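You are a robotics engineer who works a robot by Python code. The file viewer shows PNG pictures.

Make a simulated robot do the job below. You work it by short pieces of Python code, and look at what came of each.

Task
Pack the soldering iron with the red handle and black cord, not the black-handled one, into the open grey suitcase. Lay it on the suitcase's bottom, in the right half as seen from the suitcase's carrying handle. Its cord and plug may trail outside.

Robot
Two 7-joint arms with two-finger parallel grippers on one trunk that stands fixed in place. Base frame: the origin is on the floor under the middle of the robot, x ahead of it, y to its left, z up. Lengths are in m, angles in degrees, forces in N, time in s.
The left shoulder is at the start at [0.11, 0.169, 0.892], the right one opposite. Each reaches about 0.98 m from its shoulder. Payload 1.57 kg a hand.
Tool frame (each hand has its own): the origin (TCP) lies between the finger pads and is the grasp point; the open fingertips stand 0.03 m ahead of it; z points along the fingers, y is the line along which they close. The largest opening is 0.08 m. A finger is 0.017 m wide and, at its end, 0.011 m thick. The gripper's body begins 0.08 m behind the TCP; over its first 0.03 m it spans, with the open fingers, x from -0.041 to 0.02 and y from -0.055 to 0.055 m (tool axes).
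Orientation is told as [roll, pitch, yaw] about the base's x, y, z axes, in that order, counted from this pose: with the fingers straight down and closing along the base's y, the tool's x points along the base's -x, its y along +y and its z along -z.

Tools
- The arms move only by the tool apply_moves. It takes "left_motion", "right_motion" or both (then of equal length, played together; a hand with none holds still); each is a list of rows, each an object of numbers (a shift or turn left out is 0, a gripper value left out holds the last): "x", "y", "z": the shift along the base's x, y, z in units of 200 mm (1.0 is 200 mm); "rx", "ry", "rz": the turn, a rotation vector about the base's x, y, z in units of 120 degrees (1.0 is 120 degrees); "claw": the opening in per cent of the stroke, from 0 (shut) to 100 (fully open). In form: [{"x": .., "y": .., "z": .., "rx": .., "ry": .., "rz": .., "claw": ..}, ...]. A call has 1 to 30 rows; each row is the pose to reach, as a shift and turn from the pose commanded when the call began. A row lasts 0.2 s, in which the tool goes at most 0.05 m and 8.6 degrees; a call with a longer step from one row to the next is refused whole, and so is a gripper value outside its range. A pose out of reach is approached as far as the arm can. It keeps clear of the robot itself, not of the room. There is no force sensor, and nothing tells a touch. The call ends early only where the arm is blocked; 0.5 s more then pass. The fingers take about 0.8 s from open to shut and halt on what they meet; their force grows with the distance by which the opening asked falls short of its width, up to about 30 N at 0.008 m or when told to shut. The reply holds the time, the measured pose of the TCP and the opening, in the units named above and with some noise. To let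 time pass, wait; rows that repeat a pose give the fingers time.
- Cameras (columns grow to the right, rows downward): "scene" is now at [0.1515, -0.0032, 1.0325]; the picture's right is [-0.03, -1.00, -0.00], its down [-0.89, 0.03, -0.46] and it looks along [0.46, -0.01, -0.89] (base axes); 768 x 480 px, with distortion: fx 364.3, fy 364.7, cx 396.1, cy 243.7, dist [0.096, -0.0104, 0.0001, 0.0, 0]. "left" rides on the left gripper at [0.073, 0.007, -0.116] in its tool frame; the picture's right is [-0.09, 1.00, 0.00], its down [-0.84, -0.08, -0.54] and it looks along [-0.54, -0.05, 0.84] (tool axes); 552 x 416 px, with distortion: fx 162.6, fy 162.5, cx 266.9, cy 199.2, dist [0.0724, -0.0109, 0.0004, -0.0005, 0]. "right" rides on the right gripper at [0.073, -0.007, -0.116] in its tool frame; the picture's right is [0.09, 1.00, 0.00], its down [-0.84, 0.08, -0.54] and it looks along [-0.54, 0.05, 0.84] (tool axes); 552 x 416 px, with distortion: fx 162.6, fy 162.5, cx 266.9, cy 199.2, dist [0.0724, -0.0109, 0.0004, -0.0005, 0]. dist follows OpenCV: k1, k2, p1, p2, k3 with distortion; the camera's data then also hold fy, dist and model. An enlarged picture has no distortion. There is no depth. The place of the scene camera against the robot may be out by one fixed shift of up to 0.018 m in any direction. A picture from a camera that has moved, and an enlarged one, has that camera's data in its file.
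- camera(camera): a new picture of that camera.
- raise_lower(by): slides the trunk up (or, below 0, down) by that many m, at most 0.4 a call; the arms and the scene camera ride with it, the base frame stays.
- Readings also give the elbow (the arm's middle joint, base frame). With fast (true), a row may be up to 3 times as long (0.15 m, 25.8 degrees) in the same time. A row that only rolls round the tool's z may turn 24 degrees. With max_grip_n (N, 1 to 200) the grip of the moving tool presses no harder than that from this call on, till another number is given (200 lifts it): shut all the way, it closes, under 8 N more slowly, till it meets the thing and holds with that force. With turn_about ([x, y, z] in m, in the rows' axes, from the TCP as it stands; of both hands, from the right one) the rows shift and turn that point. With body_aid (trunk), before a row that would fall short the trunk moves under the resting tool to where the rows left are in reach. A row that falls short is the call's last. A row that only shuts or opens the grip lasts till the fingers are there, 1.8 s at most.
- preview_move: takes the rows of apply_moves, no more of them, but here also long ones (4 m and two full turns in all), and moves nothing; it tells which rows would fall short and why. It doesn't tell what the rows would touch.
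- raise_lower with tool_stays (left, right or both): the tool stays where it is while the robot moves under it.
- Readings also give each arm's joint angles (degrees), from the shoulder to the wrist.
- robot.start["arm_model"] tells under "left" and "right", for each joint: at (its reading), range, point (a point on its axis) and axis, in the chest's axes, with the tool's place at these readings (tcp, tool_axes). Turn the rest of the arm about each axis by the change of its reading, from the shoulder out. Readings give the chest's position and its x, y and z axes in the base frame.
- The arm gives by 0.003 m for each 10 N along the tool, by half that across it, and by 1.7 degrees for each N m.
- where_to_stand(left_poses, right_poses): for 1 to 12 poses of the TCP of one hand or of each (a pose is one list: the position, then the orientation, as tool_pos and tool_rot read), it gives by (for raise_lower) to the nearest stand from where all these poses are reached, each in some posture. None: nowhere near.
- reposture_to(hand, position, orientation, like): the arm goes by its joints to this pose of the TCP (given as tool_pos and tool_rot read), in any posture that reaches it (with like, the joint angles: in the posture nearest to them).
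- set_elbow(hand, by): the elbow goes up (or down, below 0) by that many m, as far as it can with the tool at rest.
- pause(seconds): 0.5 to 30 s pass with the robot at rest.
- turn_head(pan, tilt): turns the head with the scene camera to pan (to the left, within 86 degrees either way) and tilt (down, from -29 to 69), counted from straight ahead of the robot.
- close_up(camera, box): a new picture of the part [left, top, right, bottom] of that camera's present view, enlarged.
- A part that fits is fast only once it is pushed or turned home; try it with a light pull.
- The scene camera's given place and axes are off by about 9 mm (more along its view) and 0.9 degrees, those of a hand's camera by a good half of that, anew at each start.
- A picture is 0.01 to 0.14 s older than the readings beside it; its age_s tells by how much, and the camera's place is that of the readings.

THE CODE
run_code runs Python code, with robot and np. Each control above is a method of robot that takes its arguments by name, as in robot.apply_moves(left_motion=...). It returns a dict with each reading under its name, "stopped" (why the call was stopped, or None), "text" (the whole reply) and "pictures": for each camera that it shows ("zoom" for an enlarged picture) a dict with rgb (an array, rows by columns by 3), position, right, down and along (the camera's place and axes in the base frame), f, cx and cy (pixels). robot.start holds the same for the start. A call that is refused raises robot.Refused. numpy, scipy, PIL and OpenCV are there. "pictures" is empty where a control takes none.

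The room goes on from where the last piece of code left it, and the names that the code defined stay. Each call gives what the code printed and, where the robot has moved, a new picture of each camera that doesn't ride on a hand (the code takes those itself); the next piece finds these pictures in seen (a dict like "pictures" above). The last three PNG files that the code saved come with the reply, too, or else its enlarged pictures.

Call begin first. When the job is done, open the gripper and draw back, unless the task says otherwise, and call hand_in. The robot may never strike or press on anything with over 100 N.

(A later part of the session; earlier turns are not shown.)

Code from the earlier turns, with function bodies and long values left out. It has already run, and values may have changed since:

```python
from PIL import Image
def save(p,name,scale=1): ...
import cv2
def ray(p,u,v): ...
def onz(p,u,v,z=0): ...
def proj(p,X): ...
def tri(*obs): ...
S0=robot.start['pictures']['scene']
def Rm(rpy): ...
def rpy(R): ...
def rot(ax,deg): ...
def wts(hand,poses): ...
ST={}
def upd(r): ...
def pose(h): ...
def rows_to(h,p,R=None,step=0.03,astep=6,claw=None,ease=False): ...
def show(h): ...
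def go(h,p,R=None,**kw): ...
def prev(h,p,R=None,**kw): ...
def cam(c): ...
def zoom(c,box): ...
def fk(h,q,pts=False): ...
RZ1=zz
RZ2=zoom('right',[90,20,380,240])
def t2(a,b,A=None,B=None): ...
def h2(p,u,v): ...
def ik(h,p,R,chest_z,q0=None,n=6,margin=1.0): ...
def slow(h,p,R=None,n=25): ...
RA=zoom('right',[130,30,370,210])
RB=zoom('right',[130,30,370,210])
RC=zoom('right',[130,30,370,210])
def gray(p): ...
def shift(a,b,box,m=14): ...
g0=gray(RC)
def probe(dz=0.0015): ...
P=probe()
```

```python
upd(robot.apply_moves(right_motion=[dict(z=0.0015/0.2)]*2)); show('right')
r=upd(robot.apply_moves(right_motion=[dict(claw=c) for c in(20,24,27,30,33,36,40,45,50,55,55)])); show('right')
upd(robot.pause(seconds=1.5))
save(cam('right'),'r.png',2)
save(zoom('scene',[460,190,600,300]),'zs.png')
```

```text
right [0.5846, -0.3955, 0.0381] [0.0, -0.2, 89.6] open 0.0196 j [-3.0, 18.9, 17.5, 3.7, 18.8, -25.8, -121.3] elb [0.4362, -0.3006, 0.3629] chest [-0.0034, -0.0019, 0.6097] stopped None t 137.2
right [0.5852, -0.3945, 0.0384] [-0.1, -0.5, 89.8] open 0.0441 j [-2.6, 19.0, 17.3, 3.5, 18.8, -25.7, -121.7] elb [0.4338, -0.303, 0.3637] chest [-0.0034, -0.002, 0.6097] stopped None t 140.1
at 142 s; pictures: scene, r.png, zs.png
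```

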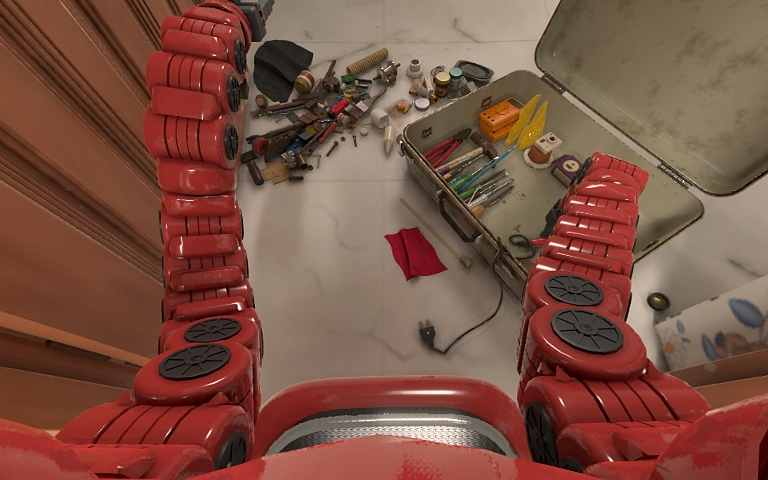

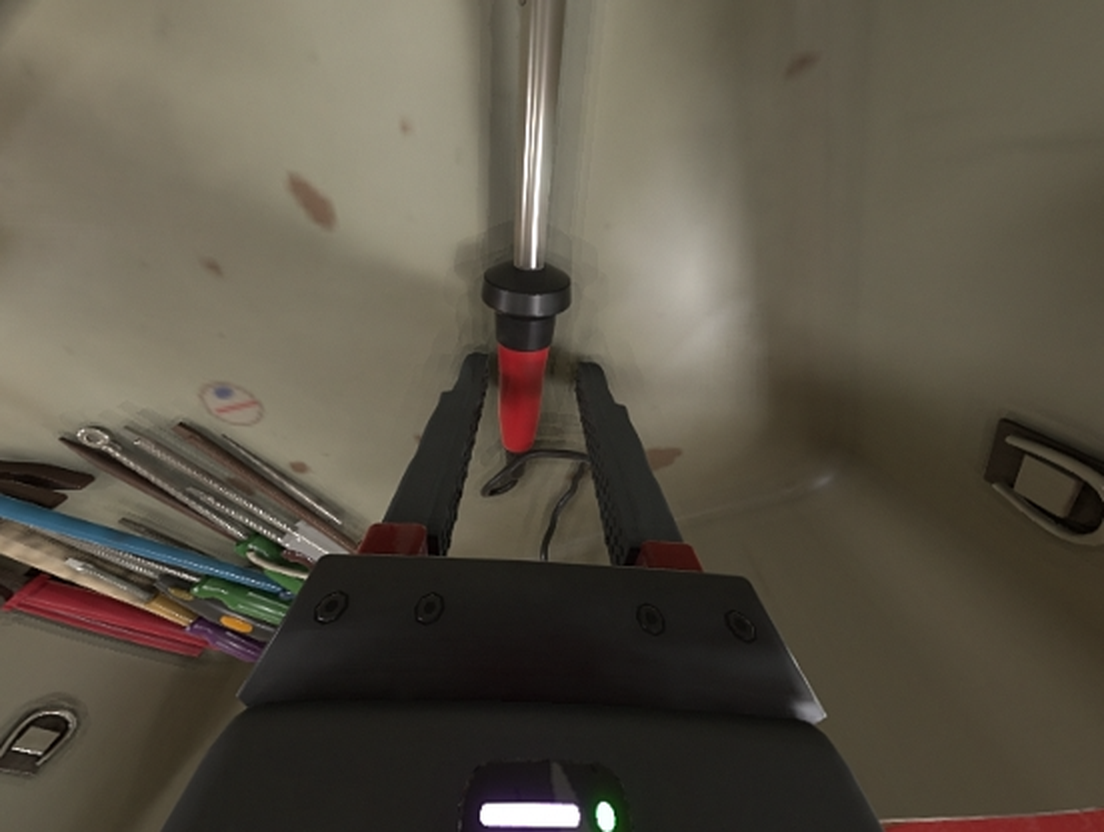

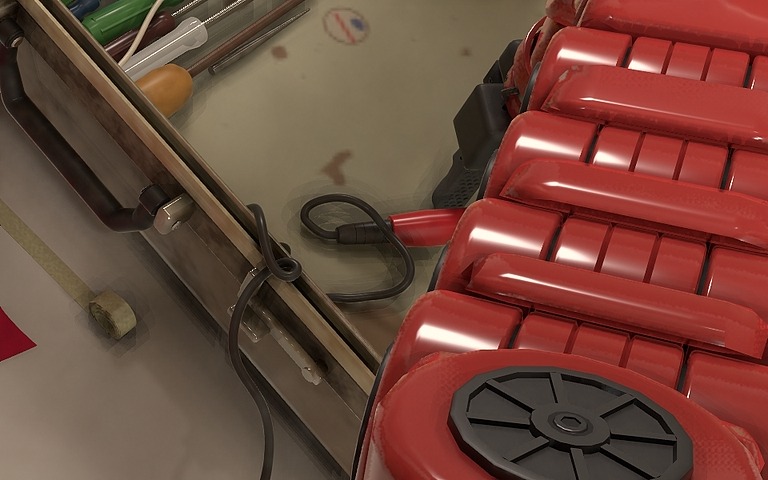

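```python
r=upd(robot.apply_moves(right_motion=[dict(claw=c) for c in(62,70,70)])); show('right')
save(zoom('right',[150,60,390,280]),'z0.png',2)
upd(robot.apply_moves(right_motion=[dict(z=0.025*i) for i in range(1,6)])); show('right')
r=upd(robot.raise_lower(by=0.22)); show('right')
RF=cam('right');save(RF,'r.png',2)
```

```text
right [0.5844, -0.3943, 0.0388] [-0.2, 0.0, 89.7] open 0.0558 j [-3.3, 18.8, 17.6, 3.8, 19.1, -25.8, -121.2] elb [0.4343, -0.3031, 0.3613] chest [-0.0034, -0.002, 0.6097] stopped None t 142.8
right [0.5855, -0.3953, 0.0624] [-0.2, 0.0, 89.7] open 0.0558 j [-7.1, 17.5, 20.7, 6.1, 23.8, -28.3, -119.7] elb [0.4272, -0.2991, 0.3663] chest [-0.0039, -0.0007, 0.6119] stopped None t 144.4
right [0.5843, -0.3956, 0.2819] [-0.2, 0.1, 89.7] open 0.0558 j [-7.5, 17.3, 20.9, 6.4, 24.3, -28.6, -119.4] elb [0.4241, -0.3024, 0.5849] chest [-0.0043, -0.0011, 0.8282] stopped None t 147.5
at 147 s; pictures: scene, z0.png, r.png
```

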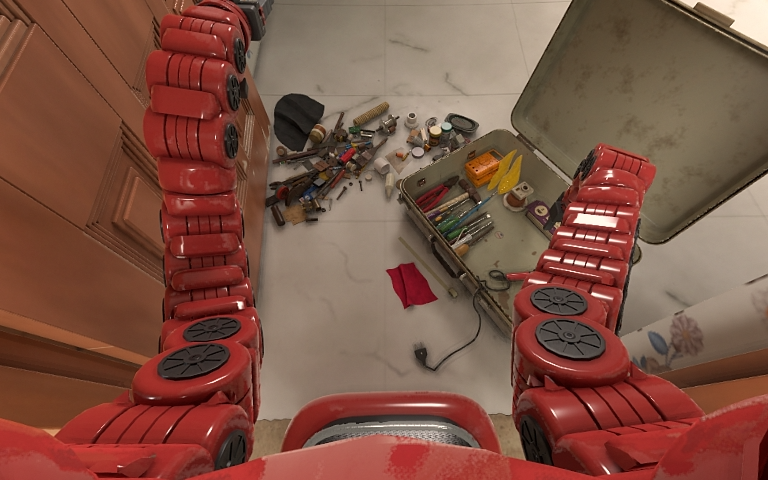

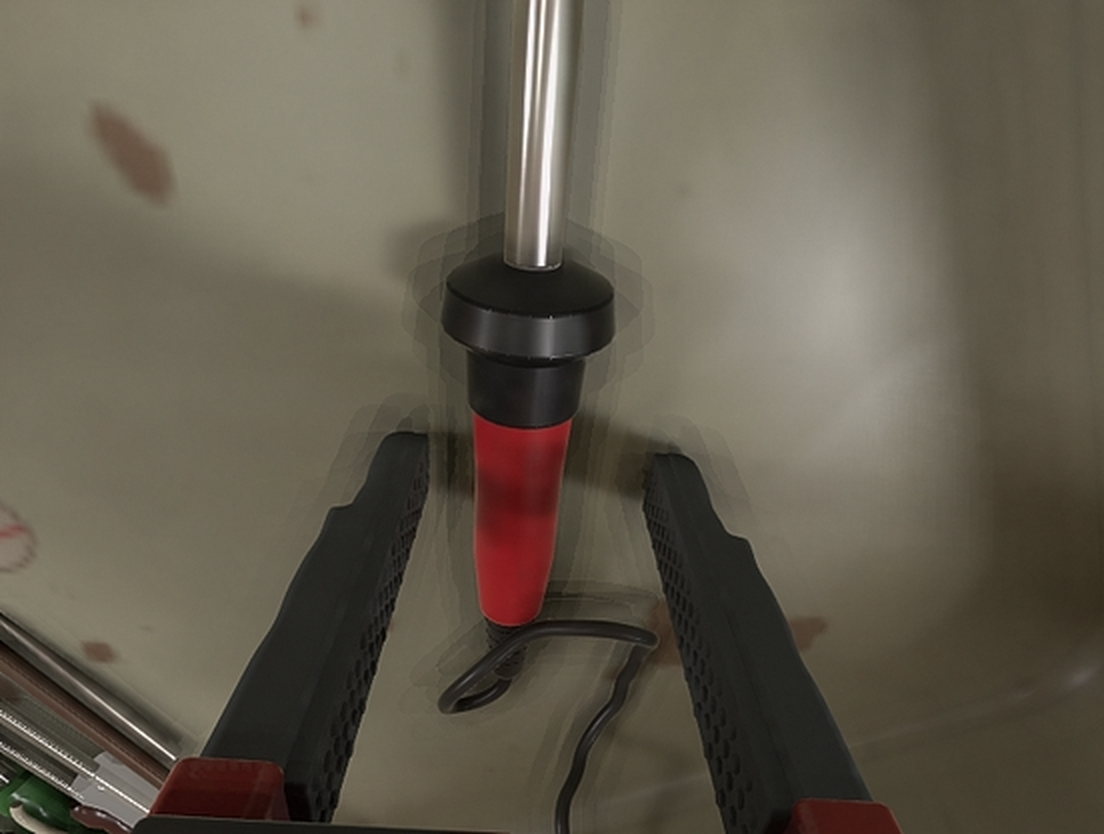

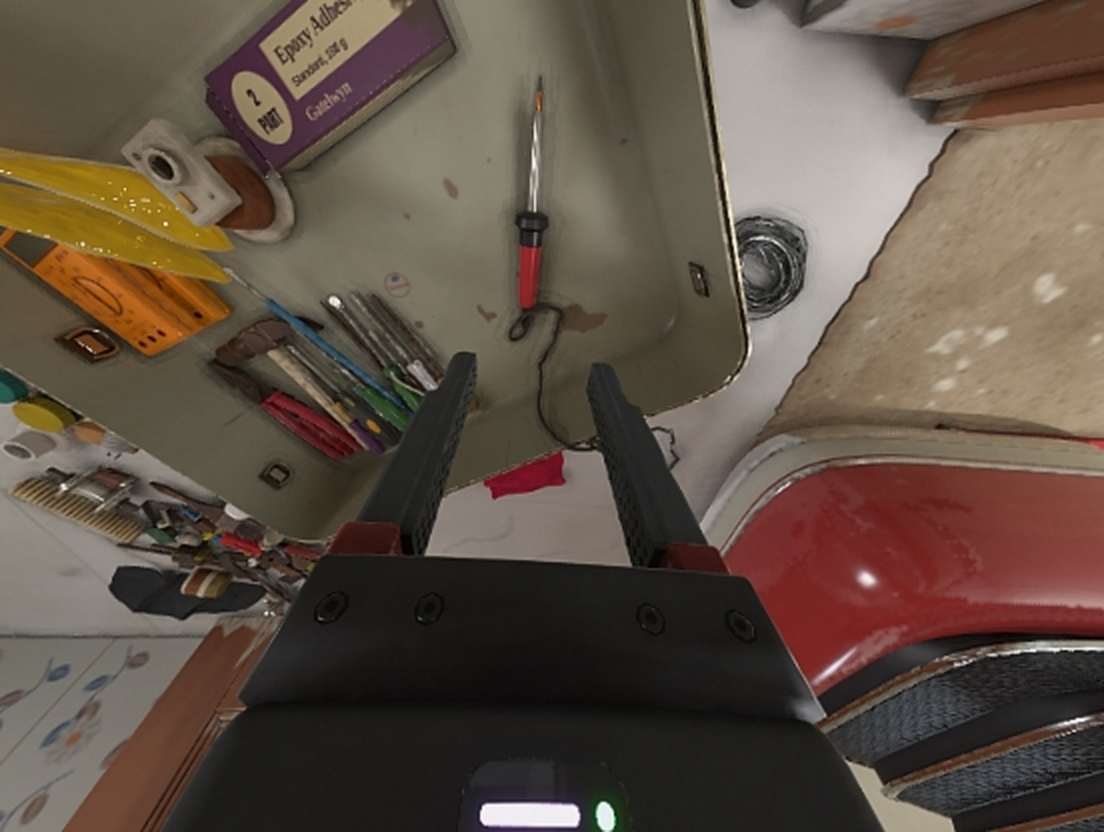

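```python
slow('right',[0.55,-0.32,0.30],Rm([0,0,0]),n=20)
prev('right',[0.58,-0.30,0.49],Rm([0,-45,0]))
go('right',[0.58,-0.30,0.49],Rm([0,-45,0]),claw=100)
upd(robot.raise_lower(by=0.8083-ST['chest position'][2]))
A=zoom('scene',[380,180,640,380])
upd(robot.pause(seconds=8))
B=zoom('scene',[380,180,640,380]); save(B,'zs.png')
print('change over 8 s',np.percentile(np.abs(cv2.GaussianBlur(gray(A),(5,5),0)-cv2.GaussianBlur(gray(B),(5,5),0)),[50,99,99.9,100]))
SF=cam('scene')
im=np.vstack([S0['rgb'][70:400,250:670],SF['rgb'][70:400,250:670]])
Image.fromarray(im).resize((840,1320),Image.LANCZOS).save('cmp.png')
es=np.array([0.848,0.530]);et=np.array([0.530,-0.848]);o=np.array([0.431,-0.305])
for n,(u,v,zz) in dict(tip=(540,75,0.033),collar=(531,224,0.023),tail=(525,322,0.012)).items():
    X=onz(RF,u/2,v/2,zz);print(n,X,'s,t',(X[:2]-o)@es,(X[:2]-o)@et)
```

```text
right [0.5513, -0.3197, 0.3001] [0.3, -0.5, 0.2] open 0.0558 j [-30.1, 31.1, 35.4, -11.3, -3.8, -15.3, -38.2] elb [0.4522, -0.2456, 0.6969] chest [-0.0043, -0.0009, 0.8282] stopped None t 152.0
right hand would fall short: row 1, 2, 3, 4, 5, 6, 7, 8 (row 1: joint 2, 3, 4 at its end (1 is at the shoulder); short by 0.007 m and 2.0 degrees; another posture of the arm reaches the last pose; with body_aid the robot looks for a place from which the rows are in reach)
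right [0.5544, -0.3177, 0.3189] [0.2, -4.5, 0.1] open 0.0799 j [-20.0, 36.3, 35.6, -16.7, -29.5, -10.1, -25.0] elb [0.4477, -0.2829, 0.7317] chest [-0.0043, -0.001, 0.8283] stopped None t 153.6
change over 8 s [ 0.6875  4.7656  9.0664 22.625 ]
tip [ 0.5953 -0.5345  0.033 ] s,t 0.017662221344444118 0.2816844173657773
collar [ 0.5942 -0.4334  0.023 ] s,t 0.07032393210127878 0.19542189231607907
tail [ 0.593  -0.3285  0.012 ] s,t 0.12492854191633145 0.10582389704365616
at 163 s; pictures: scene, zs.png, cmp.png
```

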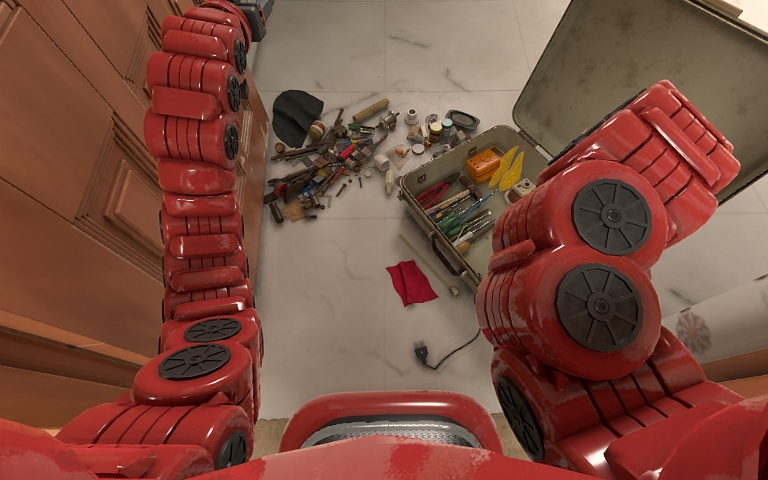

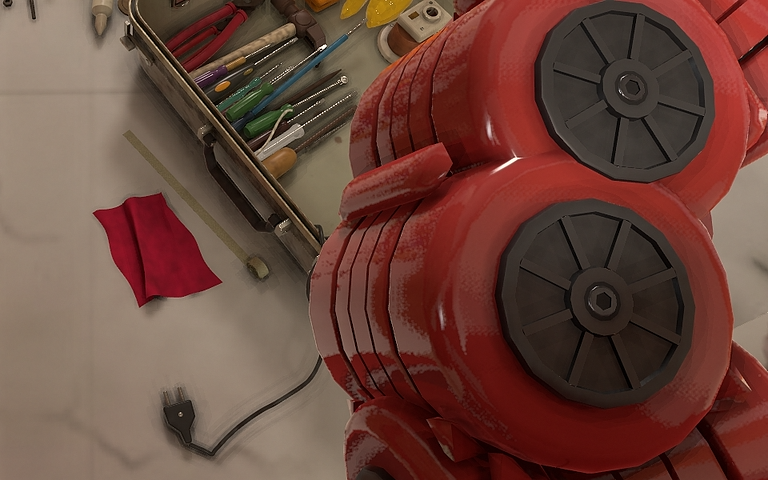

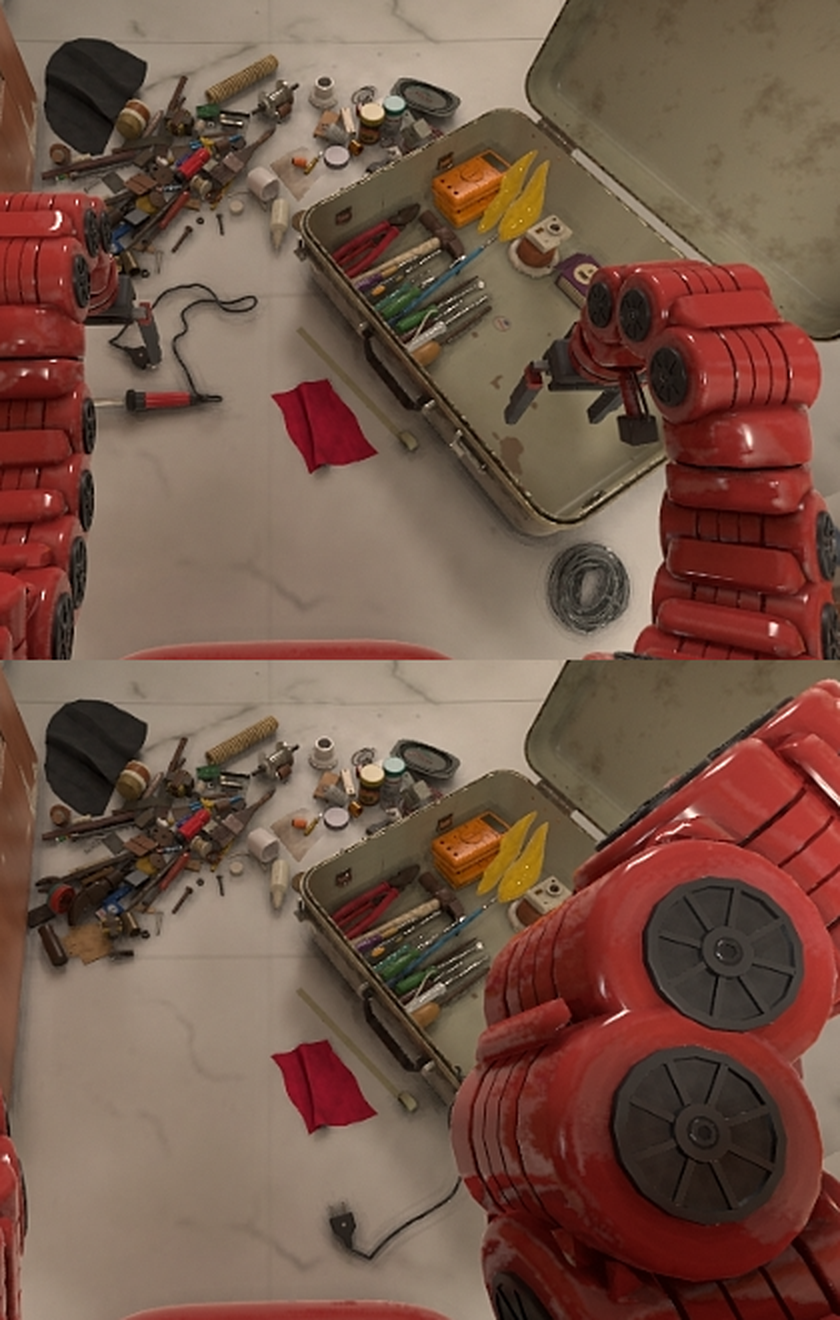

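```python
upd(robot.raise_lower(by=0.10))
upd(robot.apply_moves(left_motion=[dict(claw=100)])); show('left');show('right')
RG=cam('right');save(RG,'r.png',2)
RH=zoom('right',[130,40,370,220]);save(RH,'z.png',2)
print(proj(RG,[[0.5953,-0.5345,0.033],[0.5942,-0.4334,0.023],[0.593,-0.3285,0.012]])*2)
```

```text
left [0.8003, 0.2203, 0.7655] [1.3, -74.6, -1.0] open 0.08 j [-4.2, 14.1, 14.6, 24.8, 22.1, -22.2, 7.8] elb [0.4203, 0.24, 0.6989] chest [-0.0045, -0.0018, 0.9115] stopped None t 165.2
right [0.5546, -0.3172, 0.3981] [0.2, -4.5, 0.1] open 0.0799 j [-19.8, 36.0, 35.1, -16.6, -27.8, -10.0, -25.6] elb [0.4464, -0.2805, 0.8119] chest [-0.0045, -0.0018, 0.9115] stopped None t 165.2
[[365.4332 240.3157]
 [445.9603 247.0815]
 [522.891  252.4771]]
at 165 s; pictures: scene, r.png, z.png
```

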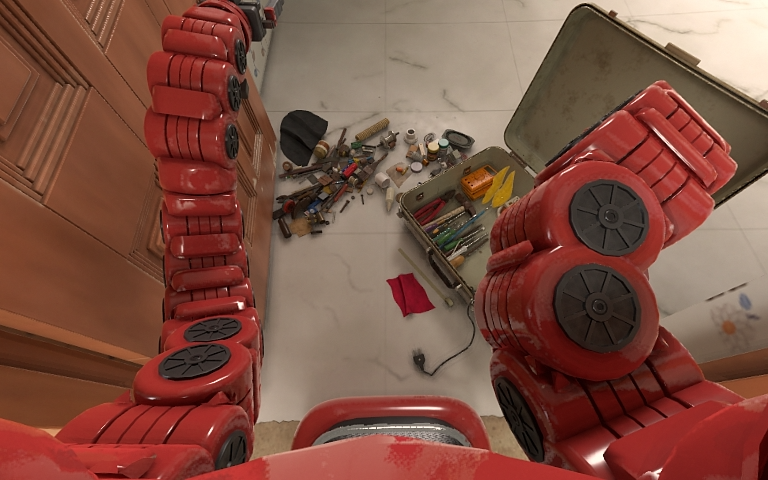

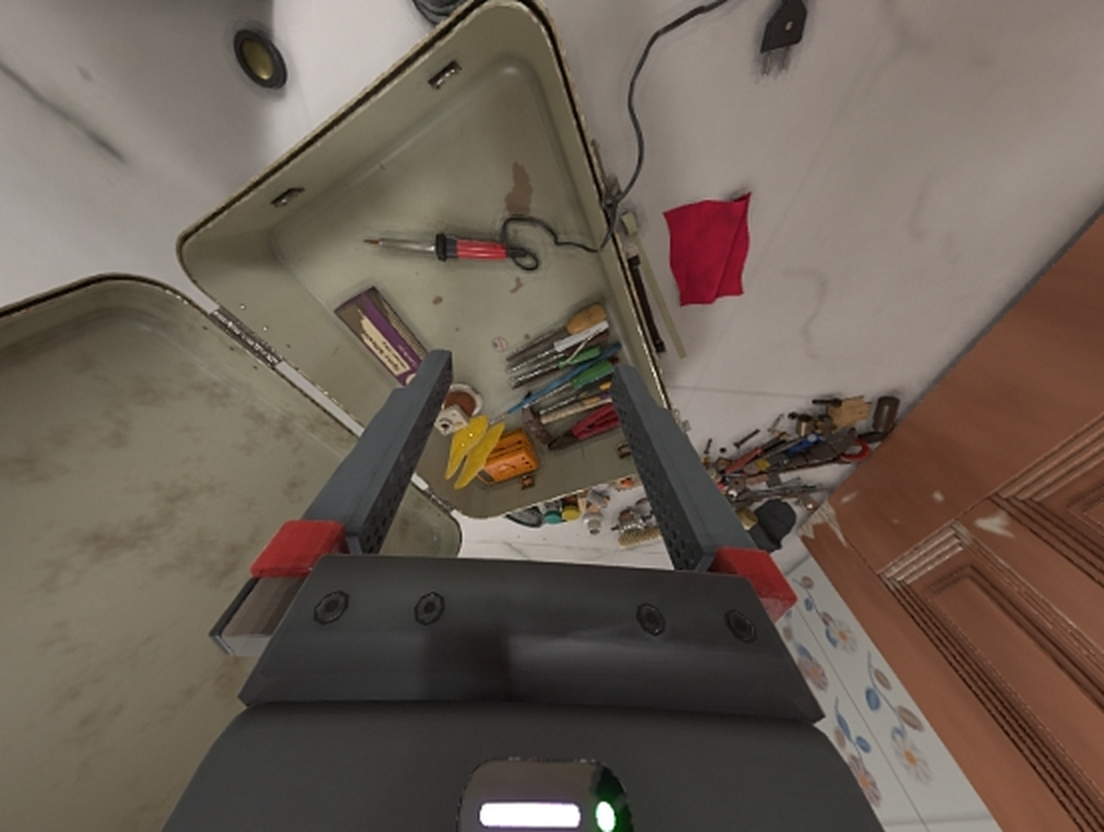

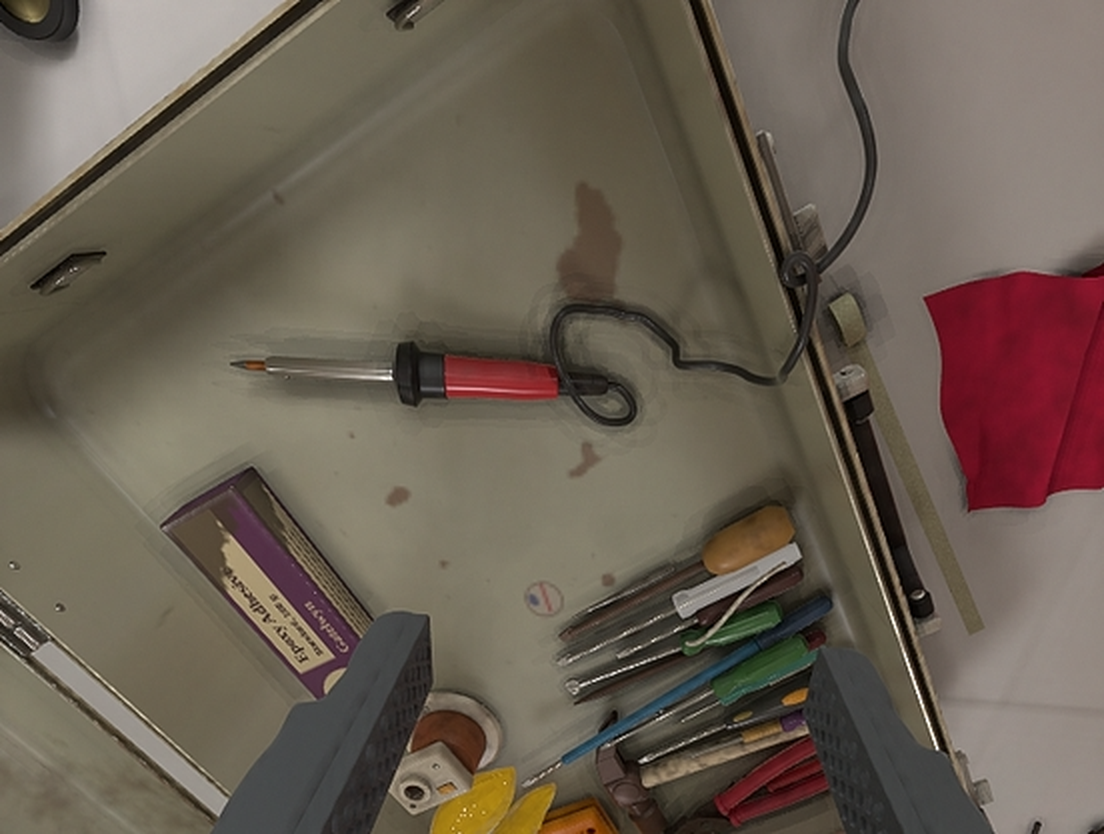

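Request:
hand_in()

```text
Handed in.
```

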